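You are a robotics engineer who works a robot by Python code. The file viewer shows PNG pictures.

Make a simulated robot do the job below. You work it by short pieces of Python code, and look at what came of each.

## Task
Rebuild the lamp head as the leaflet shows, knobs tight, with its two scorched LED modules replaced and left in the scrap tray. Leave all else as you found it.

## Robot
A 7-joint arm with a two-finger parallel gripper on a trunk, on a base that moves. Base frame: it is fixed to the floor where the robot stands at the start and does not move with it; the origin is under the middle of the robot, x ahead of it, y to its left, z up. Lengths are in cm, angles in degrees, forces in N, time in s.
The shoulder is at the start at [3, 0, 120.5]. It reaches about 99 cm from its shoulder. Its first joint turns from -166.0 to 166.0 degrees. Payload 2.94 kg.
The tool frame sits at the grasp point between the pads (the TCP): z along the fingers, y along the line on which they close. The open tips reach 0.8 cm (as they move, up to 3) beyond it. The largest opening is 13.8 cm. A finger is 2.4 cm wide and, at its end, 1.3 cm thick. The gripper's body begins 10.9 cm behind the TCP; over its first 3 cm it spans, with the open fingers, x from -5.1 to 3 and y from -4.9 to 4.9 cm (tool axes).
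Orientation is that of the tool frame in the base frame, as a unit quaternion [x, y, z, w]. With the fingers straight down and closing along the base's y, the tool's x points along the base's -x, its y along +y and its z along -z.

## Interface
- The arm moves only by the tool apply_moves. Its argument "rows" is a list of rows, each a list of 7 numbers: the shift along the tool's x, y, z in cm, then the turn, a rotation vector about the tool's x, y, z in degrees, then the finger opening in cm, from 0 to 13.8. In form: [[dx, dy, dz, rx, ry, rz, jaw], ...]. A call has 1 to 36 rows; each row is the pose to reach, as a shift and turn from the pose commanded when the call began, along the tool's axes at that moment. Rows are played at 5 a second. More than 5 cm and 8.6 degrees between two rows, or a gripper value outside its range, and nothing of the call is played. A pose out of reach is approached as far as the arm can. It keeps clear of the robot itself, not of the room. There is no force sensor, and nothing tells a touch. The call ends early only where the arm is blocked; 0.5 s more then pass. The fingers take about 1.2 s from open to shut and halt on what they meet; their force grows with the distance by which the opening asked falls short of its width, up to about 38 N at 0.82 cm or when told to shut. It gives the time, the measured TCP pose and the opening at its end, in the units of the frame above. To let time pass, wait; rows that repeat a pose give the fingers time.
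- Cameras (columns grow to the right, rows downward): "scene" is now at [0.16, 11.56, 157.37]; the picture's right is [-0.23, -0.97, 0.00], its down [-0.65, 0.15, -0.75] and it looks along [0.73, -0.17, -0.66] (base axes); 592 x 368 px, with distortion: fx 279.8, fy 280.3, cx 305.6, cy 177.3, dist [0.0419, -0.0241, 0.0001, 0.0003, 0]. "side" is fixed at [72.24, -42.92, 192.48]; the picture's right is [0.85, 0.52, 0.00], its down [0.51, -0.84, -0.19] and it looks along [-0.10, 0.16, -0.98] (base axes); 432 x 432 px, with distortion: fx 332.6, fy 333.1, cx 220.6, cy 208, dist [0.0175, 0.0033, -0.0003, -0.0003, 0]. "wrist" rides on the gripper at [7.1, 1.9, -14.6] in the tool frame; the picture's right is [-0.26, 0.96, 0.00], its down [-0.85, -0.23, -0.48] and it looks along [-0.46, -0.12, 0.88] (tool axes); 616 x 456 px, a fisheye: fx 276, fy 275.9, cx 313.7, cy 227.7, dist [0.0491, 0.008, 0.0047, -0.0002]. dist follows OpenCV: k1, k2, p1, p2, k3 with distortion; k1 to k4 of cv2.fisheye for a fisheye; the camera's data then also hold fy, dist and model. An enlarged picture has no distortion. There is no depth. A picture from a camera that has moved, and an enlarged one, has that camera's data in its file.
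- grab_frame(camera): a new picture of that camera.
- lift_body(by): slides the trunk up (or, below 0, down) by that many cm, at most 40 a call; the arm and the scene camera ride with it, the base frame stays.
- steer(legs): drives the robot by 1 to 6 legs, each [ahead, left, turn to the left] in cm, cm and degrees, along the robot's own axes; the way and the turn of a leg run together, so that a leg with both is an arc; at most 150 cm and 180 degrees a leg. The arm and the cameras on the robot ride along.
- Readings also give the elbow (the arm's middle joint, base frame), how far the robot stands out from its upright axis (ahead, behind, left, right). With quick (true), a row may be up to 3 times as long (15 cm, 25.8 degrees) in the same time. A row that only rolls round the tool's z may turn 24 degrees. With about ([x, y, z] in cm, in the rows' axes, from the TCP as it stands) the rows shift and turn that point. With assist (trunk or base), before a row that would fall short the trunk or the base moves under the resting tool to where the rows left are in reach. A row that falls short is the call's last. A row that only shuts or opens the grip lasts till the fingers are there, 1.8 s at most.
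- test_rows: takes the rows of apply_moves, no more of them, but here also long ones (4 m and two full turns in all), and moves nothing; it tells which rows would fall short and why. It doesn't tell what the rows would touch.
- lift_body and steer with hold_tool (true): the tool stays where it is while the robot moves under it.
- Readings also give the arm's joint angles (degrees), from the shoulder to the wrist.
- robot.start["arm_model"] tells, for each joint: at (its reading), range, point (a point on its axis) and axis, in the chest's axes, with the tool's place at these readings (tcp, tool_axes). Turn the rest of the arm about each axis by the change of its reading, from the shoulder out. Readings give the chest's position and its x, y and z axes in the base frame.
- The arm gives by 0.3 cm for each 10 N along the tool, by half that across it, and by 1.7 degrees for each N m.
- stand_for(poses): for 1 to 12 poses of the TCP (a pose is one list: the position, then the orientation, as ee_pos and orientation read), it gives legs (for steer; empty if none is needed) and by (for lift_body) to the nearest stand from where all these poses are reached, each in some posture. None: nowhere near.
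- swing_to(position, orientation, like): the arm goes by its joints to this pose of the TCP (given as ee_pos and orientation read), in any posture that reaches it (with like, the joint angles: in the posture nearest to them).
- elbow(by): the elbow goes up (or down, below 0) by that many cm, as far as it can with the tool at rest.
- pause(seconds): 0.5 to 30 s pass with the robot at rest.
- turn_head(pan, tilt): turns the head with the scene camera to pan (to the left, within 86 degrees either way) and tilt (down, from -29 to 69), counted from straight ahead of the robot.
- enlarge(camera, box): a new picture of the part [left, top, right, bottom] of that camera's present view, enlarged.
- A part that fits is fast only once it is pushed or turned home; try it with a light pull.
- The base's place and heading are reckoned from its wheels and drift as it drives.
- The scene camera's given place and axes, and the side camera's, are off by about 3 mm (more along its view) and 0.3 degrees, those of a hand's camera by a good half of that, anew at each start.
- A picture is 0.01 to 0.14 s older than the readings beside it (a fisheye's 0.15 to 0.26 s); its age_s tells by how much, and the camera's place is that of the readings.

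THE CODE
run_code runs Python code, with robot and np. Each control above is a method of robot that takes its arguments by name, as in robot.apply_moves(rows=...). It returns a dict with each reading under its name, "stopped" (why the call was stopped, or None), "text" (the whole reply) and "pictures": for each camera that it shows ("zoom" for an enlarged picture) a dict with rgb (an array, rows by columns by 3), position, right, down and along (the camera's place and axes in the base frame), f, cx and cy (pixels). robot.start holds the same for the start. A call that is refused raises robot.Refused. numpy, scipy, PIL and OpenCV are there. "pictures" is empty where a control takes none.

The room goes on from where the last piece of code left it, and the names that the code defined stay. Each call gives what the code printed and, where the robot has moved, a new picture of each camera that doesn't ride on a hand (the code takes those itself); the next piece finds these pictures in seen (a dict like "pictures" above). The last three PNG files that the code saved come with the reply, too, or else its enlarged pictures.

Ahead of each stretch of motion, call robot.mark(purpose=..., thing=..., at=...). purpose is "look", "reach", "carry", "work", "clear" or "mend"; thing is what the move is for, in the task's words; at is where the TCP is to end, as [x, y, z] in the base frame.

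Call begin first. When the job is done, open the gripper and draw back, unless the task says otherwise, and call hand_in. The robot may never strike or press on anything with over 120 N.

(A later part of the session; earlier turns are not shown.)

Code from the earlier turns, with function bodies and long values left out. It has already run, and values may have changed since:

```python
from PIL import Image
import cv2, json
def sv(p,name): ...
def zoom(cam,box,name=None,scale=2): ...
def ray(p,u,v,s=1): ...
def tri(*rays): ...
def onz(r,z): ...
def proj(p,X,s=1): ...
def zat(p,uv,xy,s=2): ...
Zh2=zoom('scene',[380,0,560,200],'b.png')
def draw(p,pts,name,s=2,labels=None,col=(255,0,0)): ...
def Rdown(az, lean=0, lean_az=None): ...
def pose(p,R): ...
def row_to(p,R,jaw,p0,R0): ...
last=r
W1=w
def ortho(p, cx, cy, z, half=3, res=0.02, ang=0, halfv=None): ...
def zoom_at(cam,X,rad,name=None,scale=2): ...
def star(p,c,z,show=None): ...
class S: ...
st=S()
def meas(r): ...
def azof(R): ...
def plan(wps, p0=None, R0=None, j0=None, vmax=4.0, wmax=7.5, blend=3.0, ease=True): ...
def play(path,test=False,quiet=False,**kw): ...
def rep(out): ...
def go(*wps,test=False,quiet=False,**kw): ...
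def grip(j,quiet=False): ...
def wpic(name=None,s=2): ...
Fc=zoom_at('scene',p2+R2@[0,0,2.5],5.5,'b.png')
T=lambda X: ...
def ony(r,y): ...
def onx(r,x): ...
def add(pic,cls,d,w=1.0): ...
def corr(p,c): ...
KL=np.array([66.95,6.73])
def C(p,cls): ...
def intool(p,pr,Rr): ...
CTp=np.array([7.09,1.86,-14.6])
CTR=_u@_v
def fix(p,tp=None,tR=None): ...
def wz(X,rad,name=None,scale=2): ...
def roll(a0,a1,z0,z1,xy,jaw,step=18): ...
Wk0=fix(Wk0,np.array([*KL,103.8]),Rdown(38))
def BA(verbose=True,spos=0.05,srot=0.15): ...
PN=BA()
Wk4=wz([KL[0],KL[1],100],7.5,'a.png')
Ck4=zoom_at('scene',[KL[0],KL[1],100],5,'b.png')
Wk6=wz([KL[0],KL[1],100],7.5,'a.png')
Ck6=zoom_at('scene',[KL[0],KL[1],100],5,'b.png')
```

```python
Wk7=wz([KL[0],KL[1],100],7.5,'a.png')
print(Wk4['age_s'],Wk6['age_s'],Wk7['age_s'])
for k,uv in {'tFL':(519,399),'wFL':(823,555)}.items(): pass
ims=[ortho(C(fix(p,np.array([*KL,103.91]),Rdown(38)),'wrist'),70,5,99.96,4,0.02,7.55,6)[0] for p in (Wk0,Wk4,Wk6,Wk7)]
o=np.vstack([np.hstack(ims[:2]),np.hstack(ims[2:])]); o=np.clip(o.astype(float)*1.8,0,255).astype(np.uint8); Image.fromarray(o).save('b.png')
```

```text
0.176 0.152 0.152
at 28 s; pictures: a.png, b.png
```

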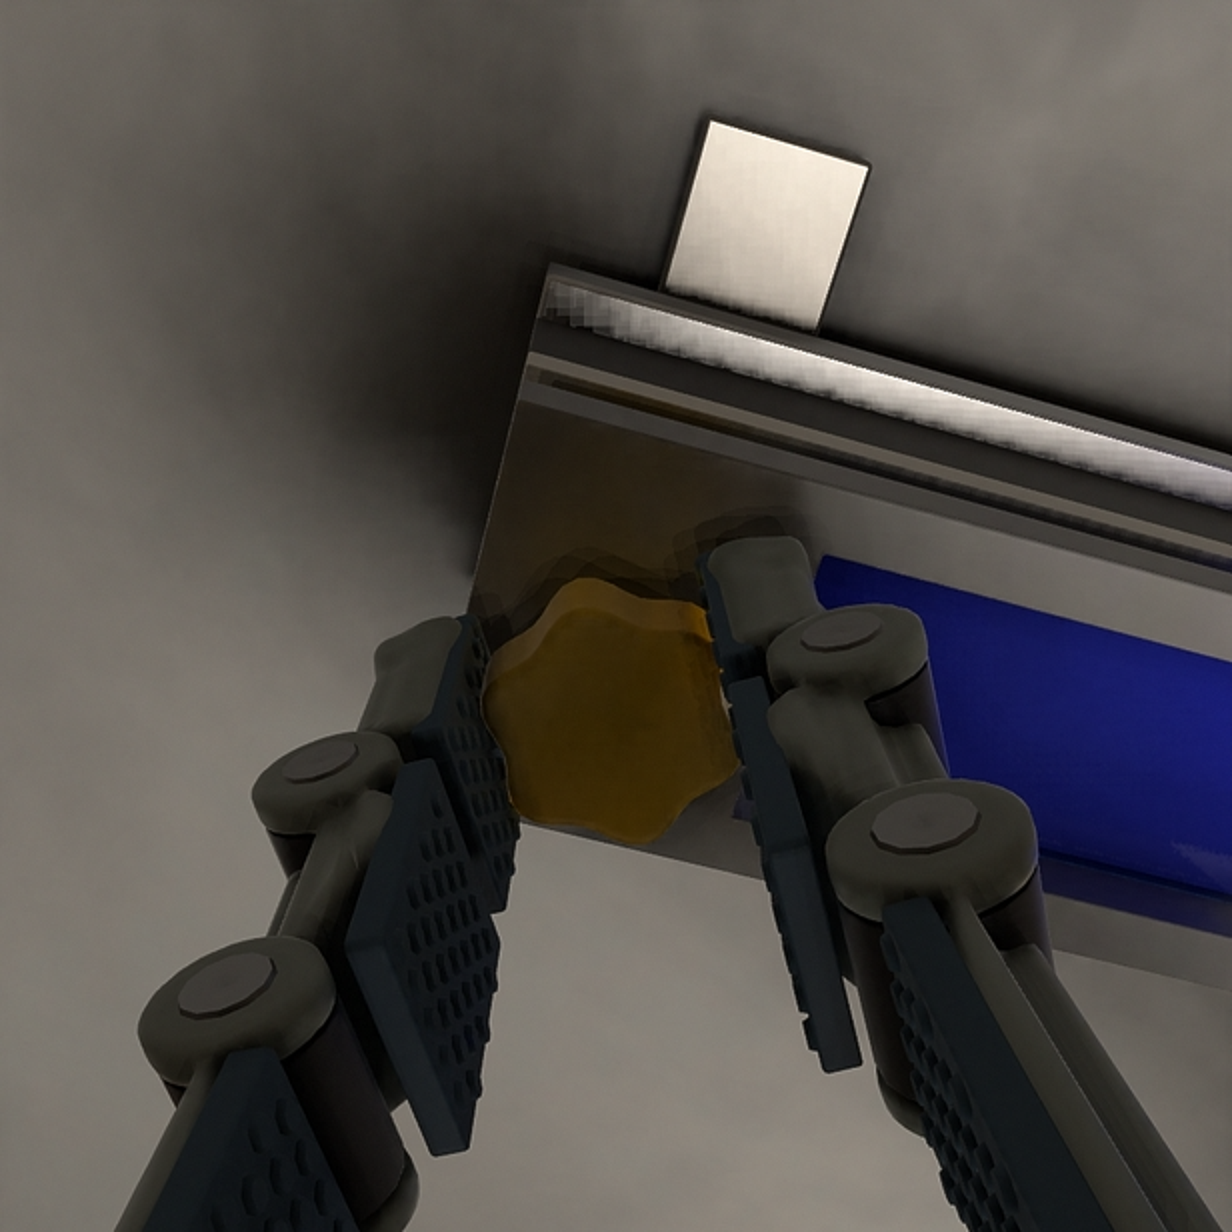

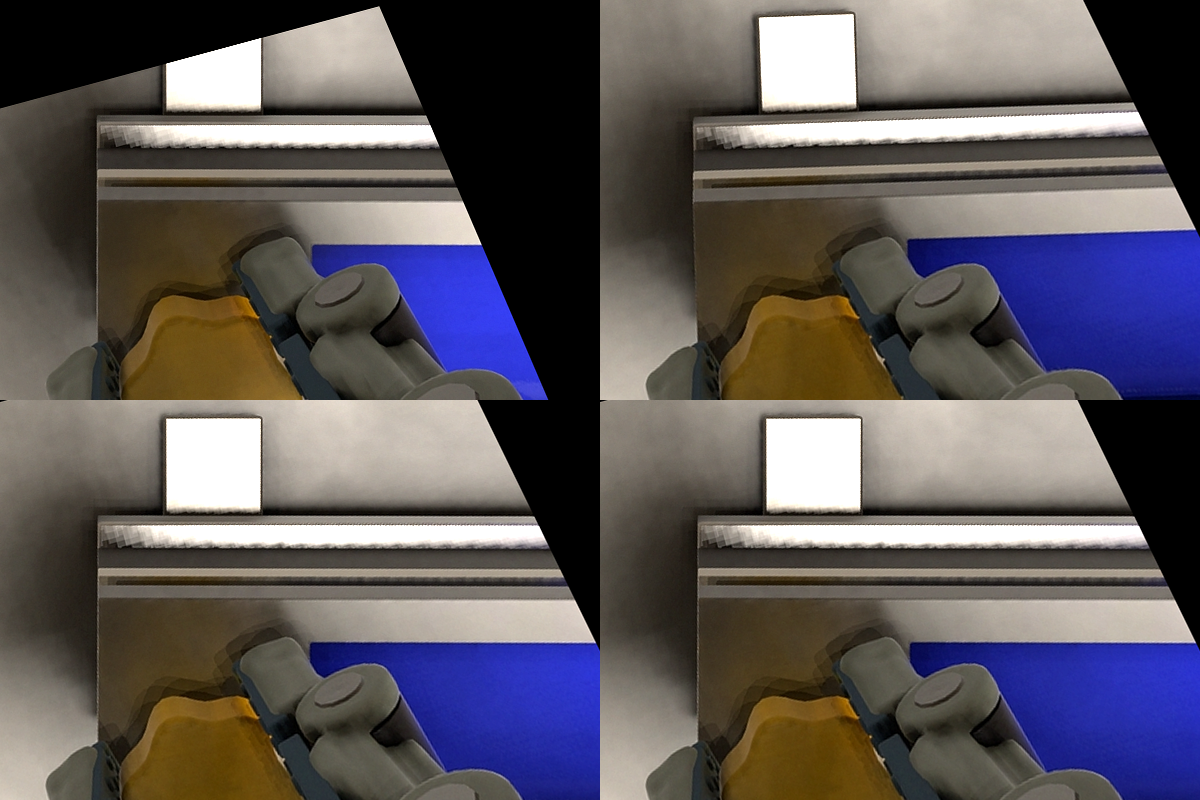

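```python
def roll(a0,a1,z0,z1,xy,jaw,step=20):
    n=int(np.ceil(abs(a1-a0)/step+1.3)); w=np.ones(n); w[0]=0.5; w[-1]=0.2; s=np.cumsum(w)/w.sum()
    return [(np.array([xy[0],xy[1],z0+(z1-z0)*t]),Rdown(a0+(a1-a0)*t),jaw) for t in s]
play([(np.array([*KL,104.0]),st.R,1.5),(np.array([*KL,104.0]),st.R,4.6)],quiet=True)
print(st.last['width'])
play(roll(398,38,104.0,104.0,KL,4.6,step=23))
grip(1.5)
play(roll(38,398,104.15,104.4,KL,1.5))
Wk8=wz([KL[0],KL[1],100],7.5,'a.png')
Ck8=zoom('scene',[226,215,266,260],'b.png')
```

```text
4.56
t 32.8 tcp [ 67.05   6.88 103.95] err [ 0.1   0.15 -0.05] az 37.9 roterr [-0.07 -0.15 -0.08] w 4.56 q [-11.9, 21.6, 13.5, 112.2, -6.9, 46.8, 171.4] chest [23.53, -10.61, 120.43]
t 33.5 tcp [ 66.98   6.8  103.99] err [ 0.03  0.07 -0.01] az 37.8 roterr [-0.07 -0.15 -0.19] w 2.89 q [-11.9, 21.6, 13.5, 112.2, -6.9, 46.8, 171.5] chest [23.54, -10.62, 120.43]
t 37.9 tcp [ 66.99   6.88 104.23] err [ 0.04  0.15 -0.17] az 38.1 roterr [ 0.04 -0.11  0.07] w 2.89 q [34.0, 57.4, 84.4, 112.3, -61.1, 73.7, -145.5] chest [23.56, -10.62, 120.48]
at 38 s; pictures: scene, side, a.png, b.png
```

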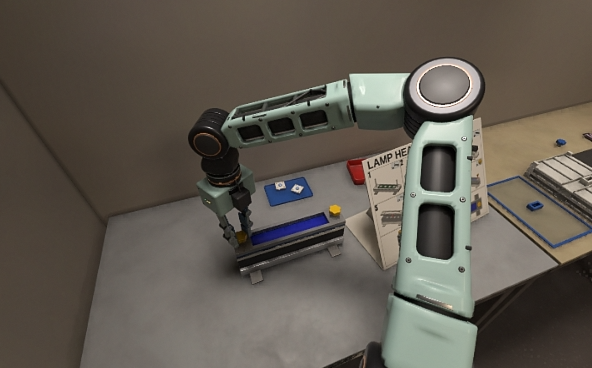

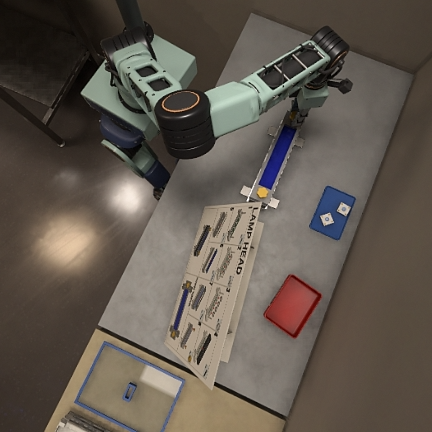

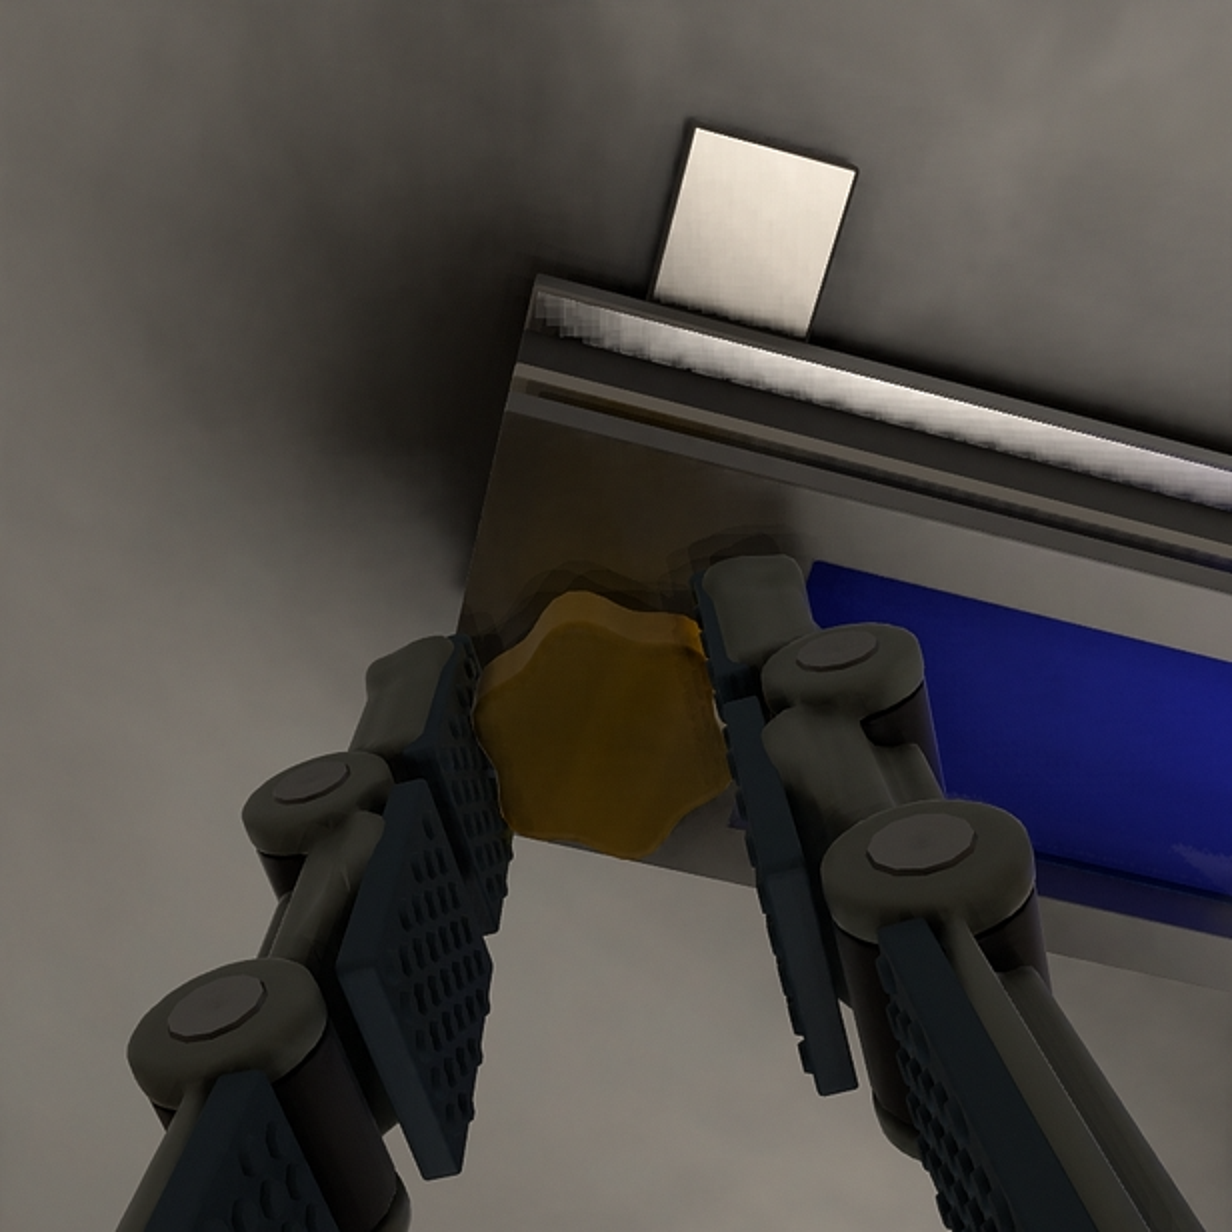

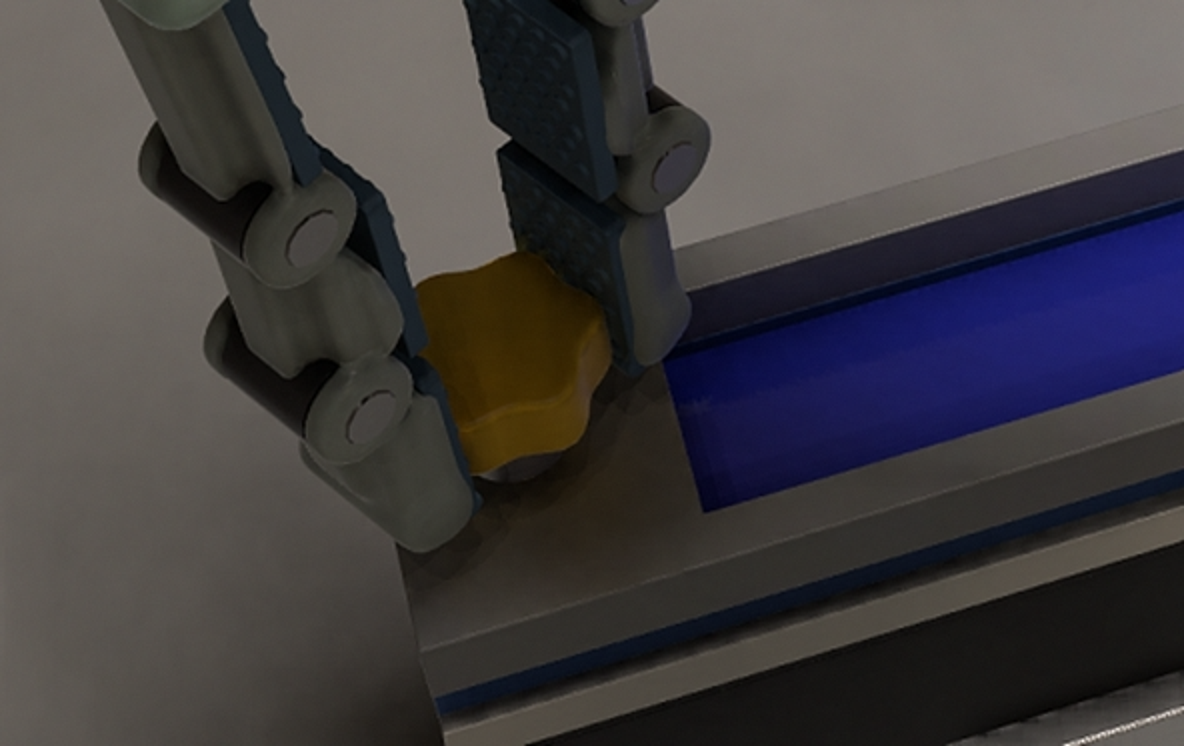

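```python
def rise(pic,lobe,wn):
    q=C(pic,'scene'); sh=onz(ray(q,*wn,2),PN['wNL'][2])-PN['wNL']
    q=dict(q); q['position']=q['position']-sh
    return zat(q,lobe,KL+1.6*np.array([np.cos(np.radians(37.5)),np.sin(np.radians(37.5))])),sh
for nm,a in {'0':(Fc,(658,456),(818,682)),'1':(Ck4,(605,171),(790,433)),'2':(Ck6,(598,165),(783,427)),'3':(Ck8,(522,251),(704,513))}.items(): print(nm,*rise(*a))
ims=[ortho(C(p,'scene'),67,6.7,102.3,4,0.015,7.55,4)[0] for p in (Fc,Ck4,Ck6,Ck8)]
o=np.vstack([np.hstack(ims[:2]),np.hstack(ims[2:])]); o=np.clip(o.astype(float)*2,0,255).astype(np.uint8); Image.fromarray(o).save('b.png')
```

```text
0 [ 68.41   6.15 102.35] [-0.03  0.    0.  ]
1 [ 68.4    6.17 102.46] [-0.01 -0.01  0.  ]
2 [ 68.4    6.21 102.61] [-0.03  0.02  0.  ]
3 [ 68.4    6.2  102.73] [-0.03  0.01  0.  ]
at 38 s; pictures: b.png
```

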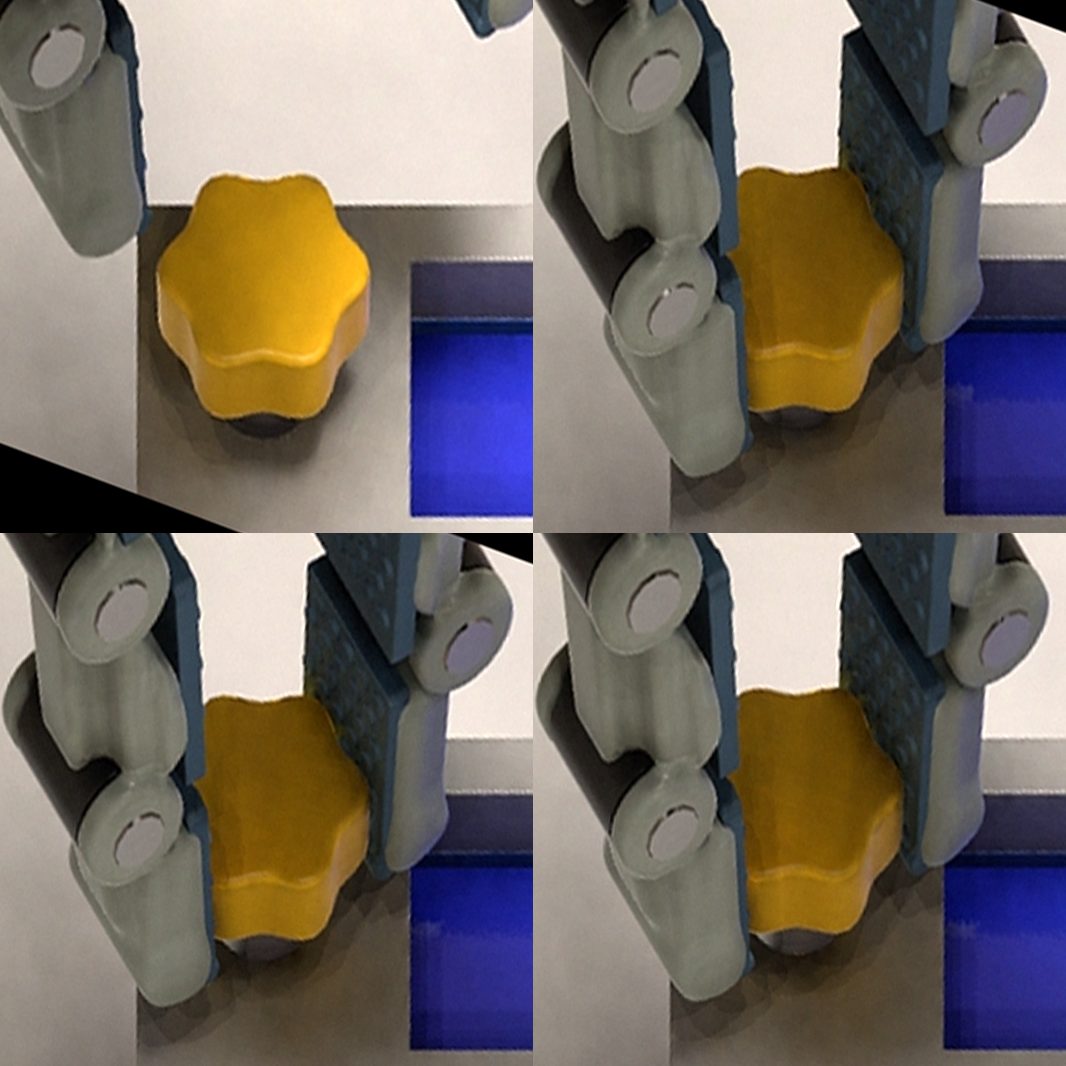

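```python
def zmeas():
    w=robot.grab_frame(camera='wrist')['pictures']['wrist']
    return 0.5*(st.last['ee_pos'][2]+w['position'][2]-14.6)
nL=3
def strokeL():
    global nL
    z=103.8+0.125*nL
    play([(np.array([*KL,z]),st.R,1.5),(np.array([*KL,z]),st.R,4.6)],quiet=True)
    play(roll(398,38,z,z,KL,4.6,step=23),quiet=True)
    grip(1.5,quiet=True)
    play(roll(38,398,z+0.1,z+0.125+0.45,KL,1.5)); nL+=1
    e=zmeas()-st.p[2]; print(nL,'z lag',round(e,2)); return e
for i in range(2):
    if strokeL()>-0.22: break
Ck9=zoom('scene',[226,215,266,260],'b.png')
```

```text
t 47.5 tcp [ 67.01   6.79 104.27] err [ 0.06  0.06 -0.48] az 38.3 roterr [-0.03 -0.25  0.28] w 2.93 q [34.2, 57.5, 84.9, 112.4, -61.1, 73.9, -145.6] chest [23.64, -10.49, 120.36]
4 z lag -0.48
t 57.2 tcp [ 67.03   6.79 104.75] err [ 0.08  0.06 -0.12] az 38.4 roterr [ 0.33 -0.25  0.43] w 2.88 q [34.5, 57.3, 85.4, 112.0, -60.6, 74.3, -146.1] chest [23.53, -10.47, 120.44]
5 z lag -0.1
at 57 s; pictures: scene, side, b.png
```

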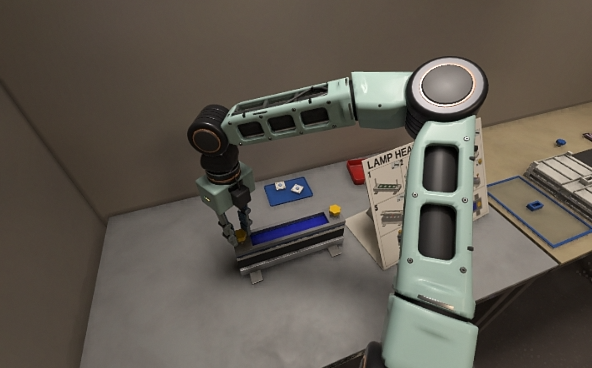

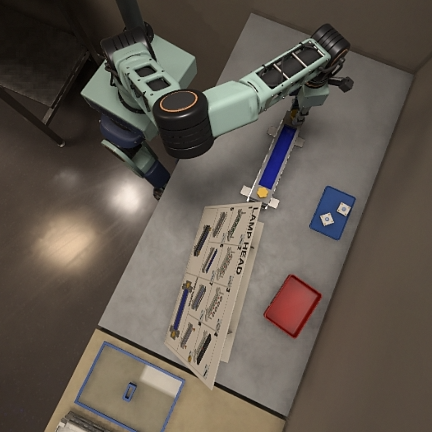

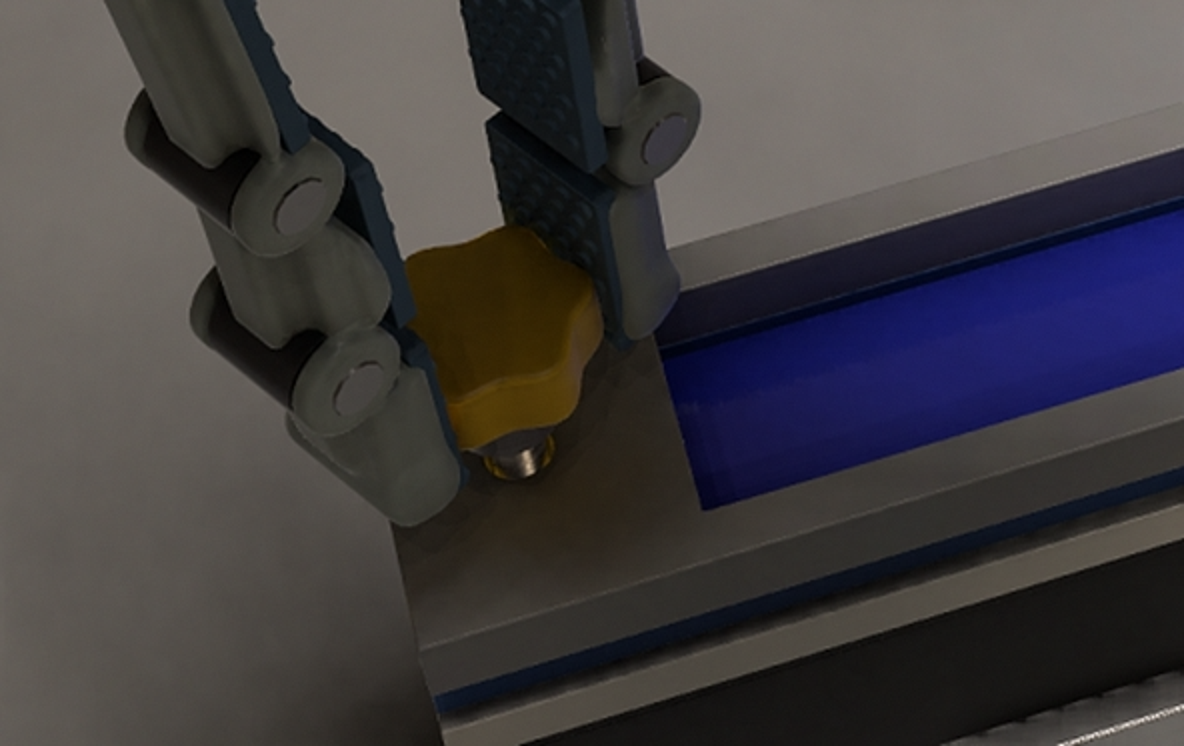

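```python
print(rise(Ck9,(515,226),(703,511)))
robot.mark(purpose='carry',thing='left knob',at=[KL[0],KL[1],105.5])
play([(np.array([*KL,z]),st.R,1.5) for z in (105.15,105.5)])
print(zmeas()-st.p[2])
Ck10=zoom('scene',[226,215,266,260],'b.png')
```

```text
(array([ 68.4 ,   6.2 , 103.26]), array([-0.03,  0.03,  0.  ]))
t 57.9 tcp [ 66.95   6.9  105.52] err [0.   0.17 0.02] az 38.3 roterr [ 0.33 -0.25  0.28] w 2.88 q [34.7, 56.8, 86.1, 111.7, -59.9, 74.8, -146.3] chest [23.53, -10.47, 120.44]
0.010000000000005116
at 58 s; pictures: scene, side, b.png
```

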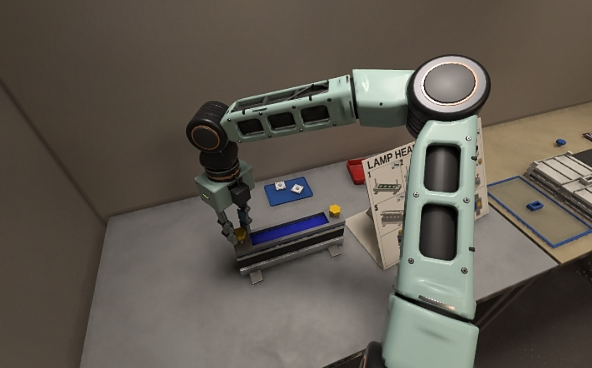

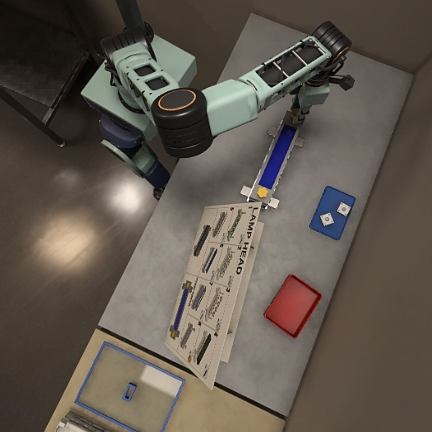

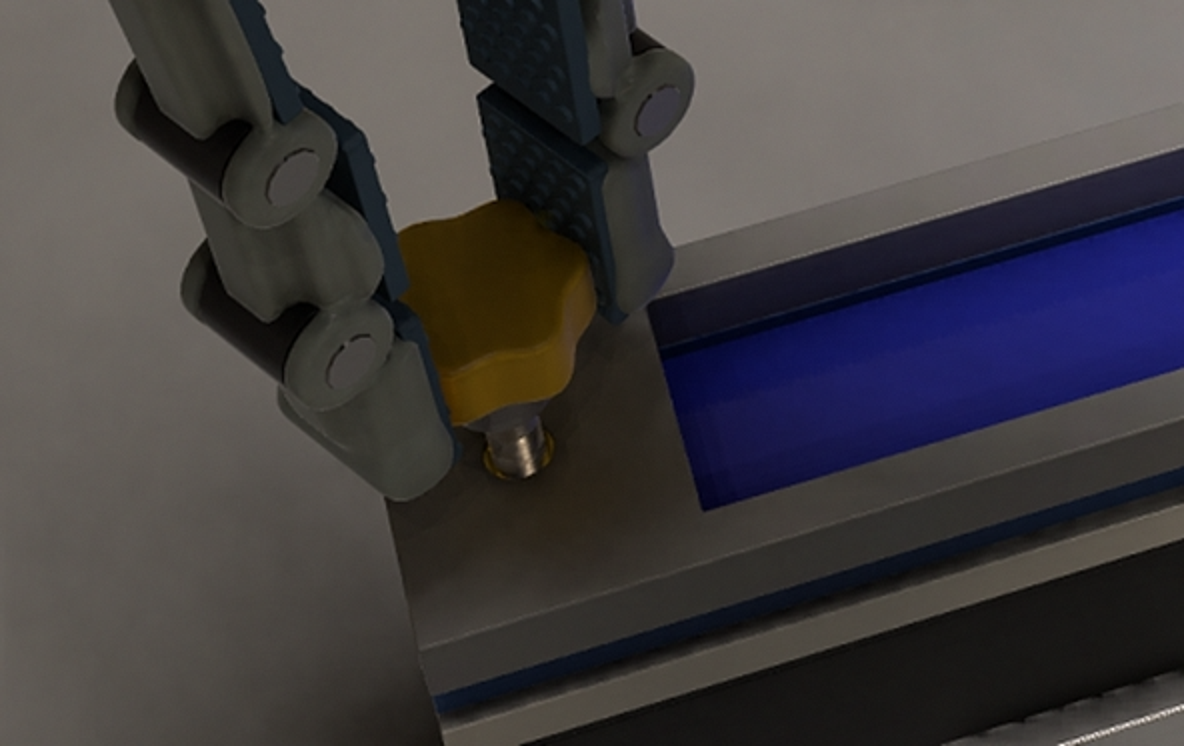

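```python
Hs1=zoom_at('side',st.p+[0,0,14],11); Hc1=zoom_at('scene',st.p+[0,0,14],11); H1=(st.p.copy(),st.R.copy())
ANG=7.55; O=(KL+np.array([70.24,-18.01]))/2; KR=np.array([70.24,-18.01])
Uv=np.array([np.cos(np.radians(ANG)),np.sin(np.radians(ANG))]); Vv=np.array([-Uv[1],Uv[0]])
def L(u,v,z): return np.array([*(O+u*Uv+v*Vv),z])
def toL(X): d=np.array(X[:2])-O; return np.array([d@Uv,d@Vv,X[2]])
PKL=L(-11,11,93.95)
wp=[([*KL,107.5],Rdown(398),1.5,1.5),((np.array([*KL,107.5])+[*PKL[:2],106])/2+[0,0,1],Rdown(338),1.5),([*PKL[:2],104],Rdown(278),1.5),([*PKL[:2],96],Rdown(218),1.5,2.5),([*PKL[:2],94.5],Rdown(218),1.5,1.0)]
pth=plan(wp,wmax=16,blend=2.5); print(len(pth)); play(pth,test=True)
robot.mark(purpose='carry',thing='left knob',at=list(PKL))
play(pth)
Ck11=zoom_at('scene',[*PKL[:2],91],5,'a.png')
Hs2=zoom_at('side',st.p+[0,0,14],11,'b.png'); Hc2=zoom_at('scene',st.p+[0,0,14],11,'c.png'); H2=(st.p.copy(),st.R.copy())
```

```text
16
would fall short: row 14, 15, 16 (row 14: joint 7 at its end (1 is at the shoulder); short by 0.7 cm and 130.0 degrees; another posture of the arm reaches the last pose; with assist the robot looks for a place from which the rows are in reach)
Traceback (most recent call last):
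  File "code32", line 11, in <module>
    play(pth)
    ~~~~^^^^^
  File "code13", line 79, in play
    out=robot.apply_moves(rows=rows,**kw); st.last=out
Refused: row 3 steps farther than a row can; nothing moved
at 58 s; pictures: scene, side, 174_zoom.png, 176_zoom.png
```

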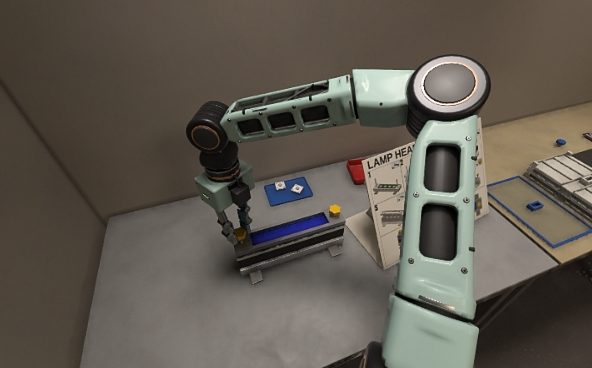

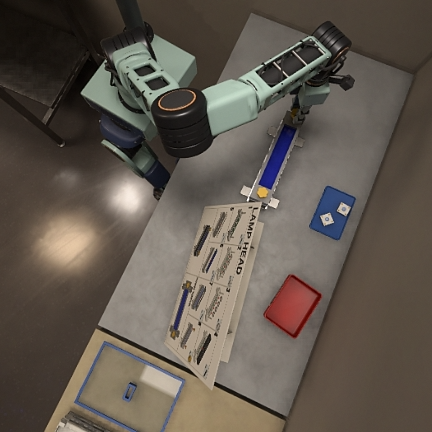

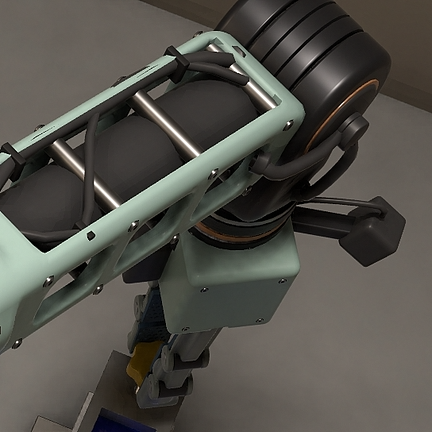

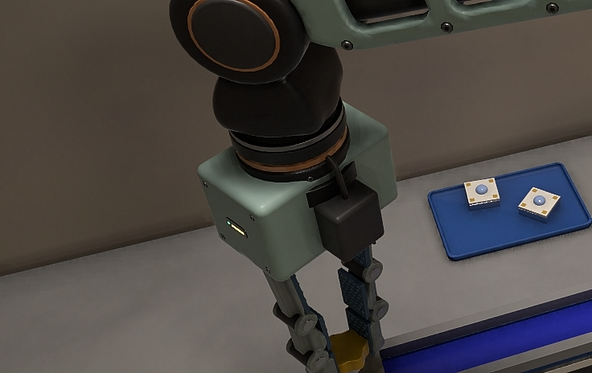

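```python
def mkrows(ch):
    rows=[]; prev=np.zeros(3)
    for p,R,j in ch:
        r=row_to(p,R,j,st.p,st.R); rv=np.array(r[3:6]); n=np.linalg.norm(rv)
        if n>90:
            alt=rv/n*(n-360)
            if np.linalg.norm(alt-prev)<np.linalg.norm(rv-prev): rv=alt
        prev=rv; rows.append(r[:3]+[float(v) for v in rv]+r[6:])
    return rows
def play(path,test=False,quiet=False,**kw):
    out=None
    for k in range(0,len(path),36):
        ch=path[k:k+36]; rows=mkrows(ch)
        if test:
            t=robot.test_rows(rows=rows)['text']; print(t); return t.startswith('every row')
        out=robot.apply_moves(rows=rows,**kw); st.last=out
        st.p,st.R,st.jaw=ch[-1][0].copy(),ch[-1][1].copy(),ch[-1][2]
        if out['stopped']:
            print('STOPPED',out['text']); raise RuntimeError('stopped')
    if not quiet: rep(out)
    return out
wp=[([*KL,107.5],Rdown(390),1.5,1.5),((np.array([*KL,107.5])+[*PKL[:2],106])/2+[0,0,0.5],Rdown(340),1.5),([*PKL[:2],104],Rdown(290),1.5),([*PKL[:2],96],Rdown(226),1.5,2.5),([*PKL[:2],94.5],Rdown(218),1.5,1.0)]
pth=plan(wp,wmax=8.2,blend=2.5); print(len(pth))
assert play(pth,test=True)
robot.mark(purpose='carry',thing='left knob',at=list(PKL))
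play(pth)
Ck11=zoom_at('scene',[*PKL[:2],91],5,'a.png')
Hs2=zoom_at('side',st.p+[0,0,14],11,'b.png'); Hc2=zoom_at('scene',st.p+[0,0,14],11,'c.png'); H2=(st.p.copy(),st.R.copy())
```

```text
24
every row is in reach
t 63.1 tcp [56.36  4.04 94.41] err [ 0.11  0.22 -0.09] az 218.2 roterr [-0.25 -0.33  0.17] w 2.88 q [9.7, 27.5, 39.8, 135.8, -39.9, 28.0, 25.1] chest [23.52, -10.46, 120.52]
at 63 s; pictures: scene, side, a.png, b.png, c.png
```

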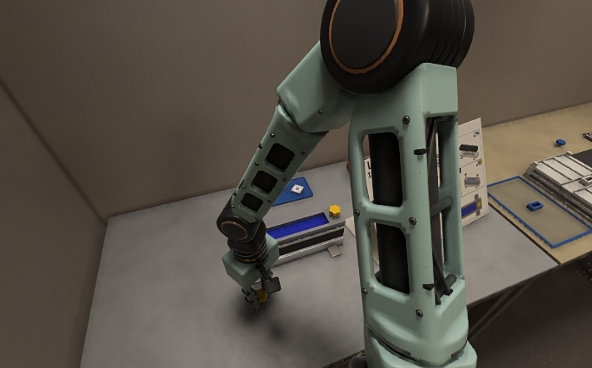

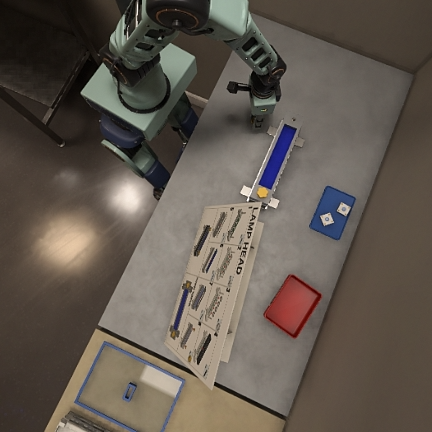

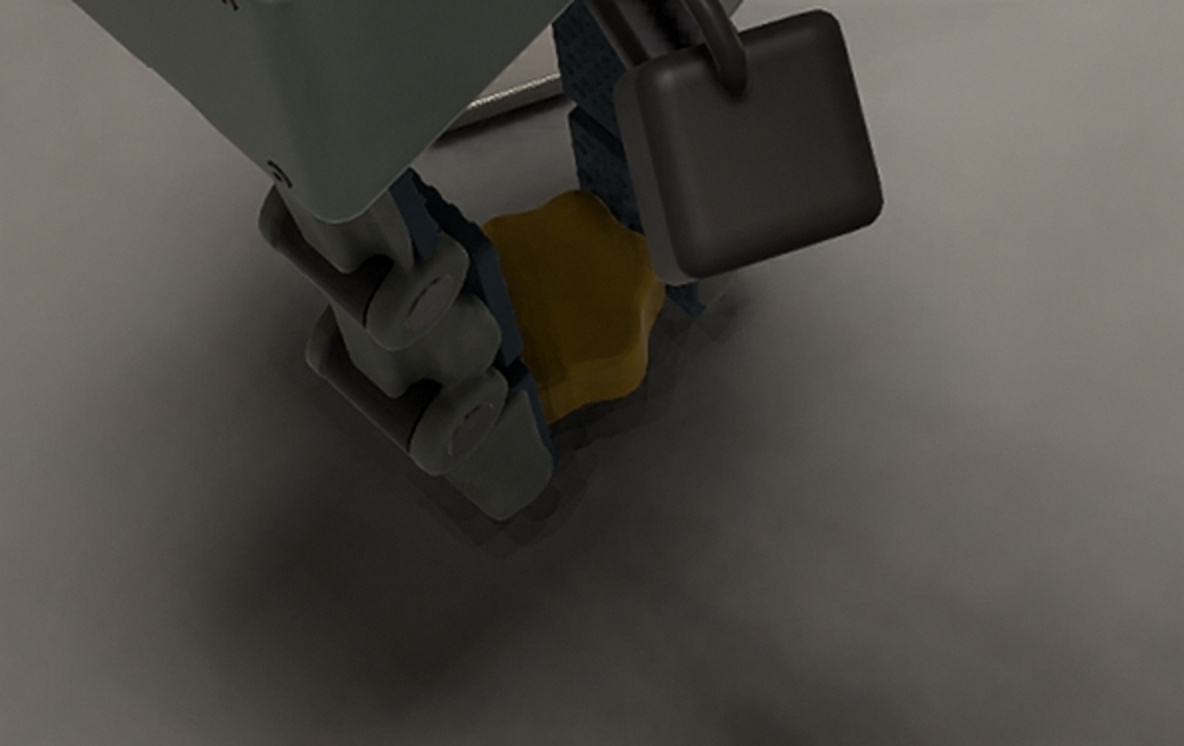

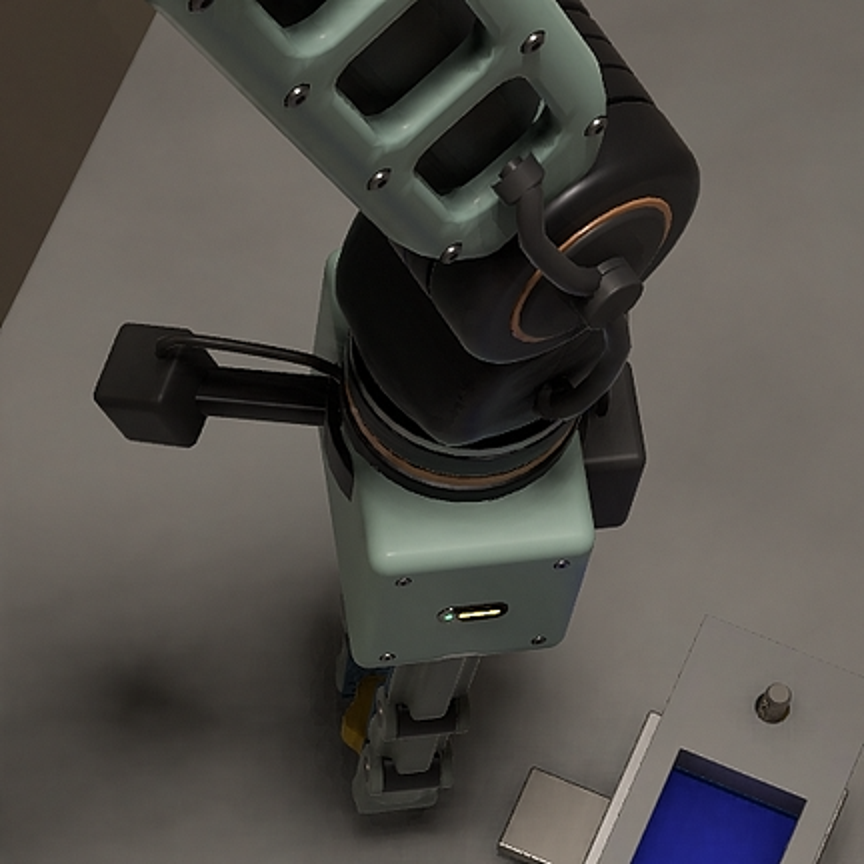

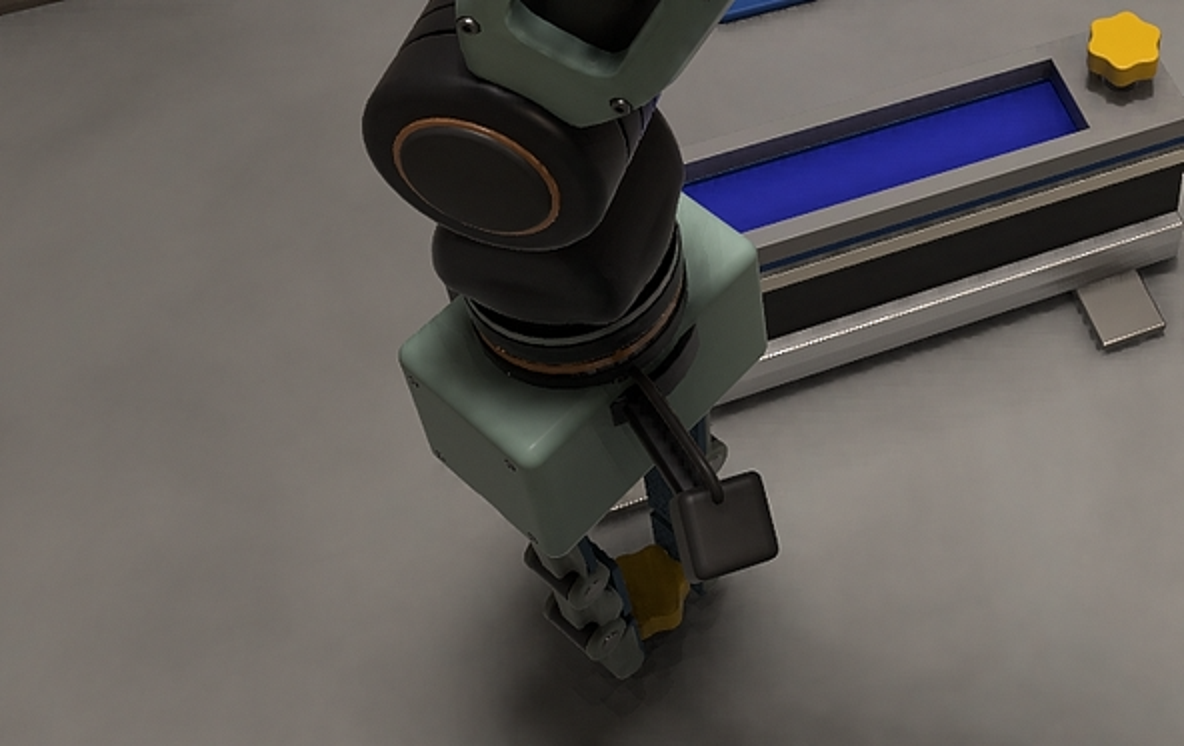

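```python
play([(np.array([*PKL[:2],z]),st.R,1.5) for z in (94.1,93.9)])
robot.mark(purpose='clear',thing='left knob',at=[*PKL[:2],93.9])
grip(4.8)
Ls=zoom_at('side',[71.7,-24.3,116.5],5,'a.png'); Lc=zoom_at('scene',[71.7,-24.3,116.5],5)
def boxpts(c,h,M=np.eye(3)): return [np.array(c)+M@(np.array(h)*[a,b,d]) for a in(-1,1) for b in(-1,1) for d in(-1,1)]
def wire(im,p,pts,s=2,col=(255,0,0)):
    uv=proj(p,np.array(pts),s)
    for i in range(8):
        for k in (1,2,4):
            if i^k>i: cv2.line(im,tuple(np.round(uv[i]).astype(int)),tuple(np.round(uv[i^k]).astype(int)),col,1,cv2.LINE_AA)
def up(p,s=2,g=1.0): return np.clip(cv2.resize(p['rgb'],None,fx=s,fy=s,interpolation=cv2.INTER_CUBIC)*float(g),0,255).astype(np.uint8)
HB=[boxpts([0,0,-14.6],[2.75,4.9,3.0]),boxpts([-3.9,0,-15.2],[1.2,1.5,1.9]),boxpts(CTp-1.1*CTR[:,2],[1.2,1.2,1.1],CTR)]
outs=[]
for p,c,H in ((Hs2,'side',H2),(Hs1,'side',H1),(Hc2,'scene',H2),(Hc1,'scene',H1)):
    im=up(p,2,1.5)
    for b in HB: wire(im,C(p,c),[H[0]+H[1]@q for q in b])
    outs.append(im)
Image.fromarray(np.hstack(outs[:2])).save('b.png'); Image.fromarray(np.hstack([o[:,250:950] for o in outs[2:]])).save('c.png')
```

```text
t 64.0 tcp [56.22  3.99 93.86] err [-0.03  0.17 -0.04] az 218.3 roterr [-0.25 -0.33  0.28] w 2.88 q [8.5, 28.3, 38.6, 135.8, -41.0, 27.2, 26.1] chest [23.53, -10.47, 120.52]
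t 64.7 tcp [56.23  3.99 93.85] err [-0.02  0.17 -0.05] az 218.3 roterr [-0.25 -0.33  0.28] w 4.74 q [8.5, 28.3, 38.6, 135.8, -41.1, 27.2, 26.1] chest [23.53, -10.47, 120.52]
at 65 s; pictures: scene, side, a.png, b.png, c.png
```

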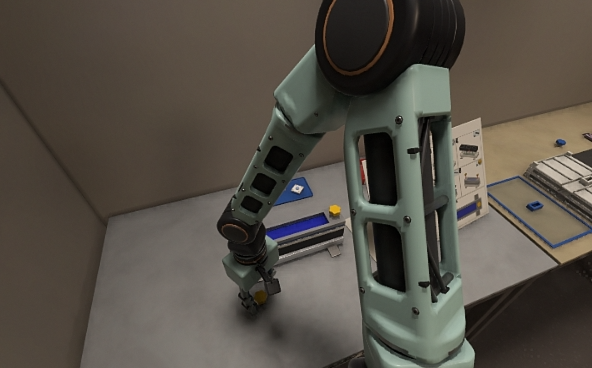

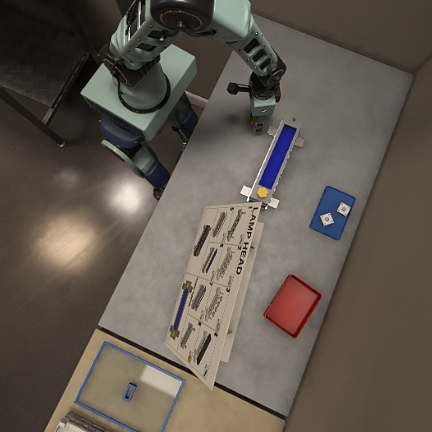

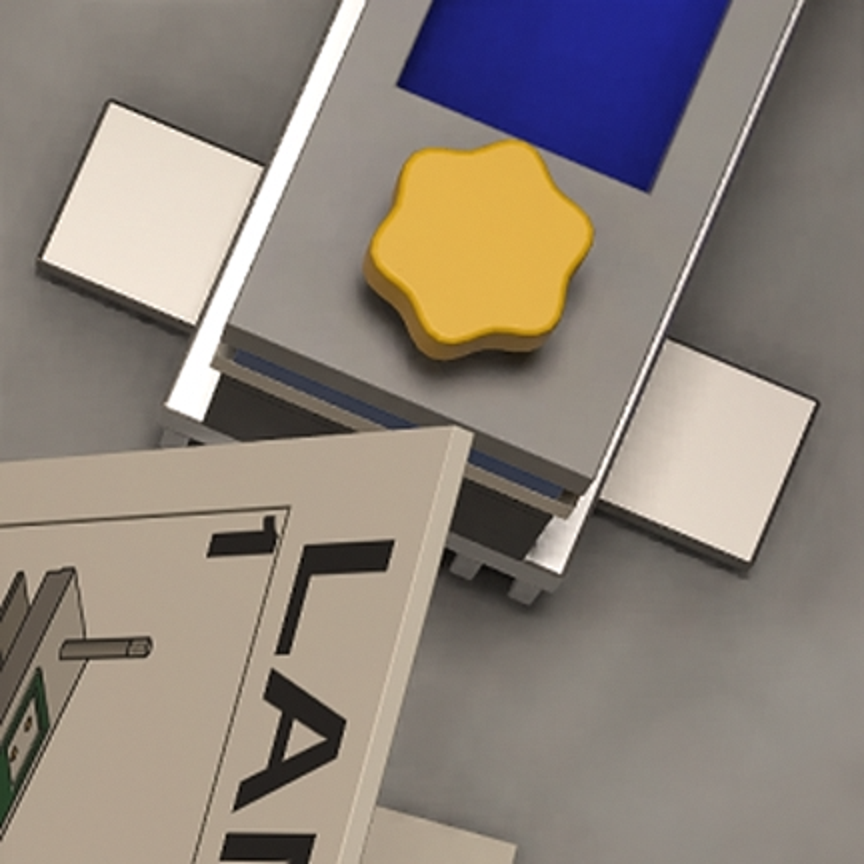

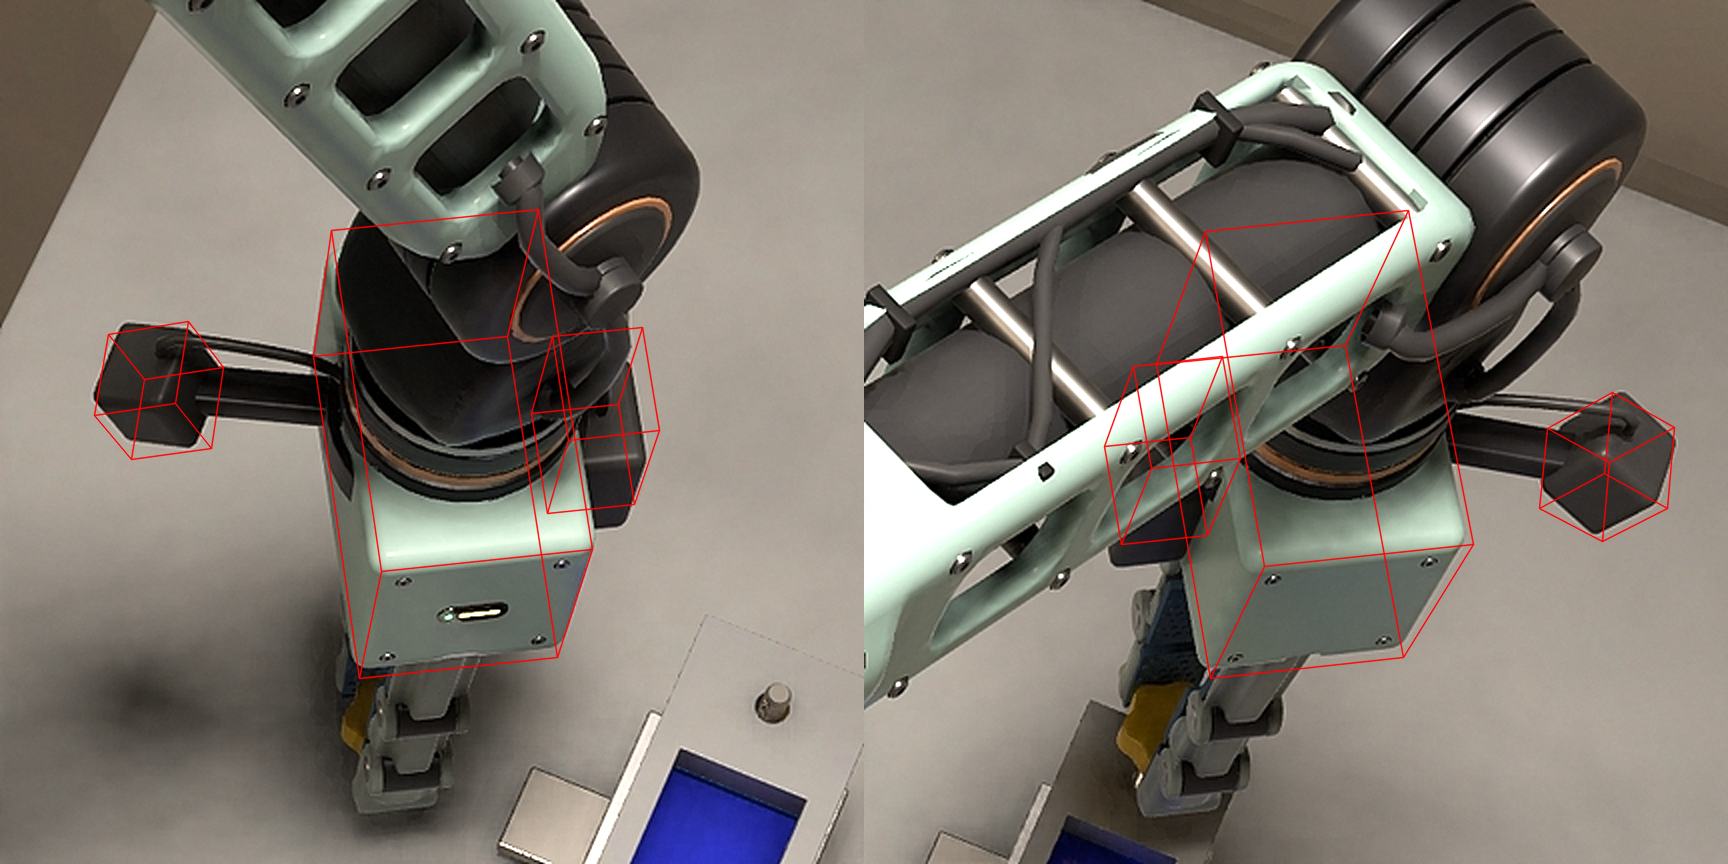

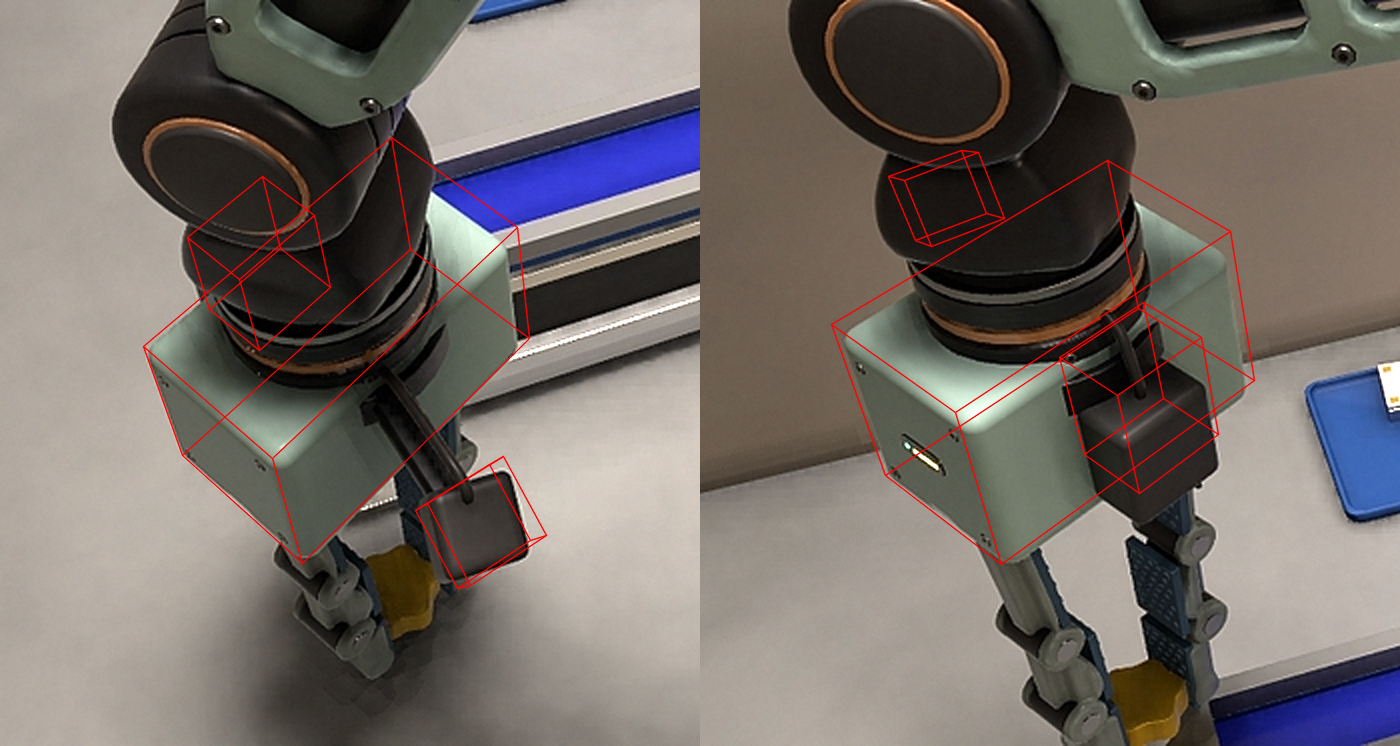

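```python
W1f=fix(W1,*meas(last))
X,e=tri(ray(C(Ls,'side'),455,426,2),ray(C(W1f,'wrist'),878,536,2)); print(X,e)
X2,e=tri(ray(C(Ls,'side'),455,426,2),ray(C(Zh2,'scene'),254,403,2)); print(X2,e)
Xb=onz(ray(C(Ls,'side'),473,432,2),X2[2]-0.15); print(Xb)
print('lateral distance',np.linalg.norm(X[:2]-KR),np.linalg.norm(X2[:2]-KR))
print('camera lowest',max(q[2] for q in HB[2]),'body radius',np.hypot(2.75,4.9))
LT=X2; LB=np.array([57.1,-27.85,90.3])
for z in (108,112,114,116): 
    P_=LB+(LT-LB)*(z-LB[2])/(LT[2]-LB[2]); print(z,P_,np.linalg.norm(P_[:2]-KR))
```

```text
[ 71.35 -24.11 116.4 ] [0.15 0.15]
[ 71.32 -23.99 116.45] [0.02 0.02]
[ 71.55 -23.89 116.3 ]
lateral distance 6.200747790606476 6.074556424689469
camera lowest -14.027793000475576 body radius 5.618941181397079
108 [ 66.72 -25.24 108.  ] 8.035589308565829
112 [ 68.9  -24.65 112.  ] 6.769095092645516
114 [ 69.99 -24.35 114.  ] 6.344724592184409
116 [ 71.07 -24.05 116.  ] 6.101667709231323
at 65 s; pictures: none, as the robot has not moved
```

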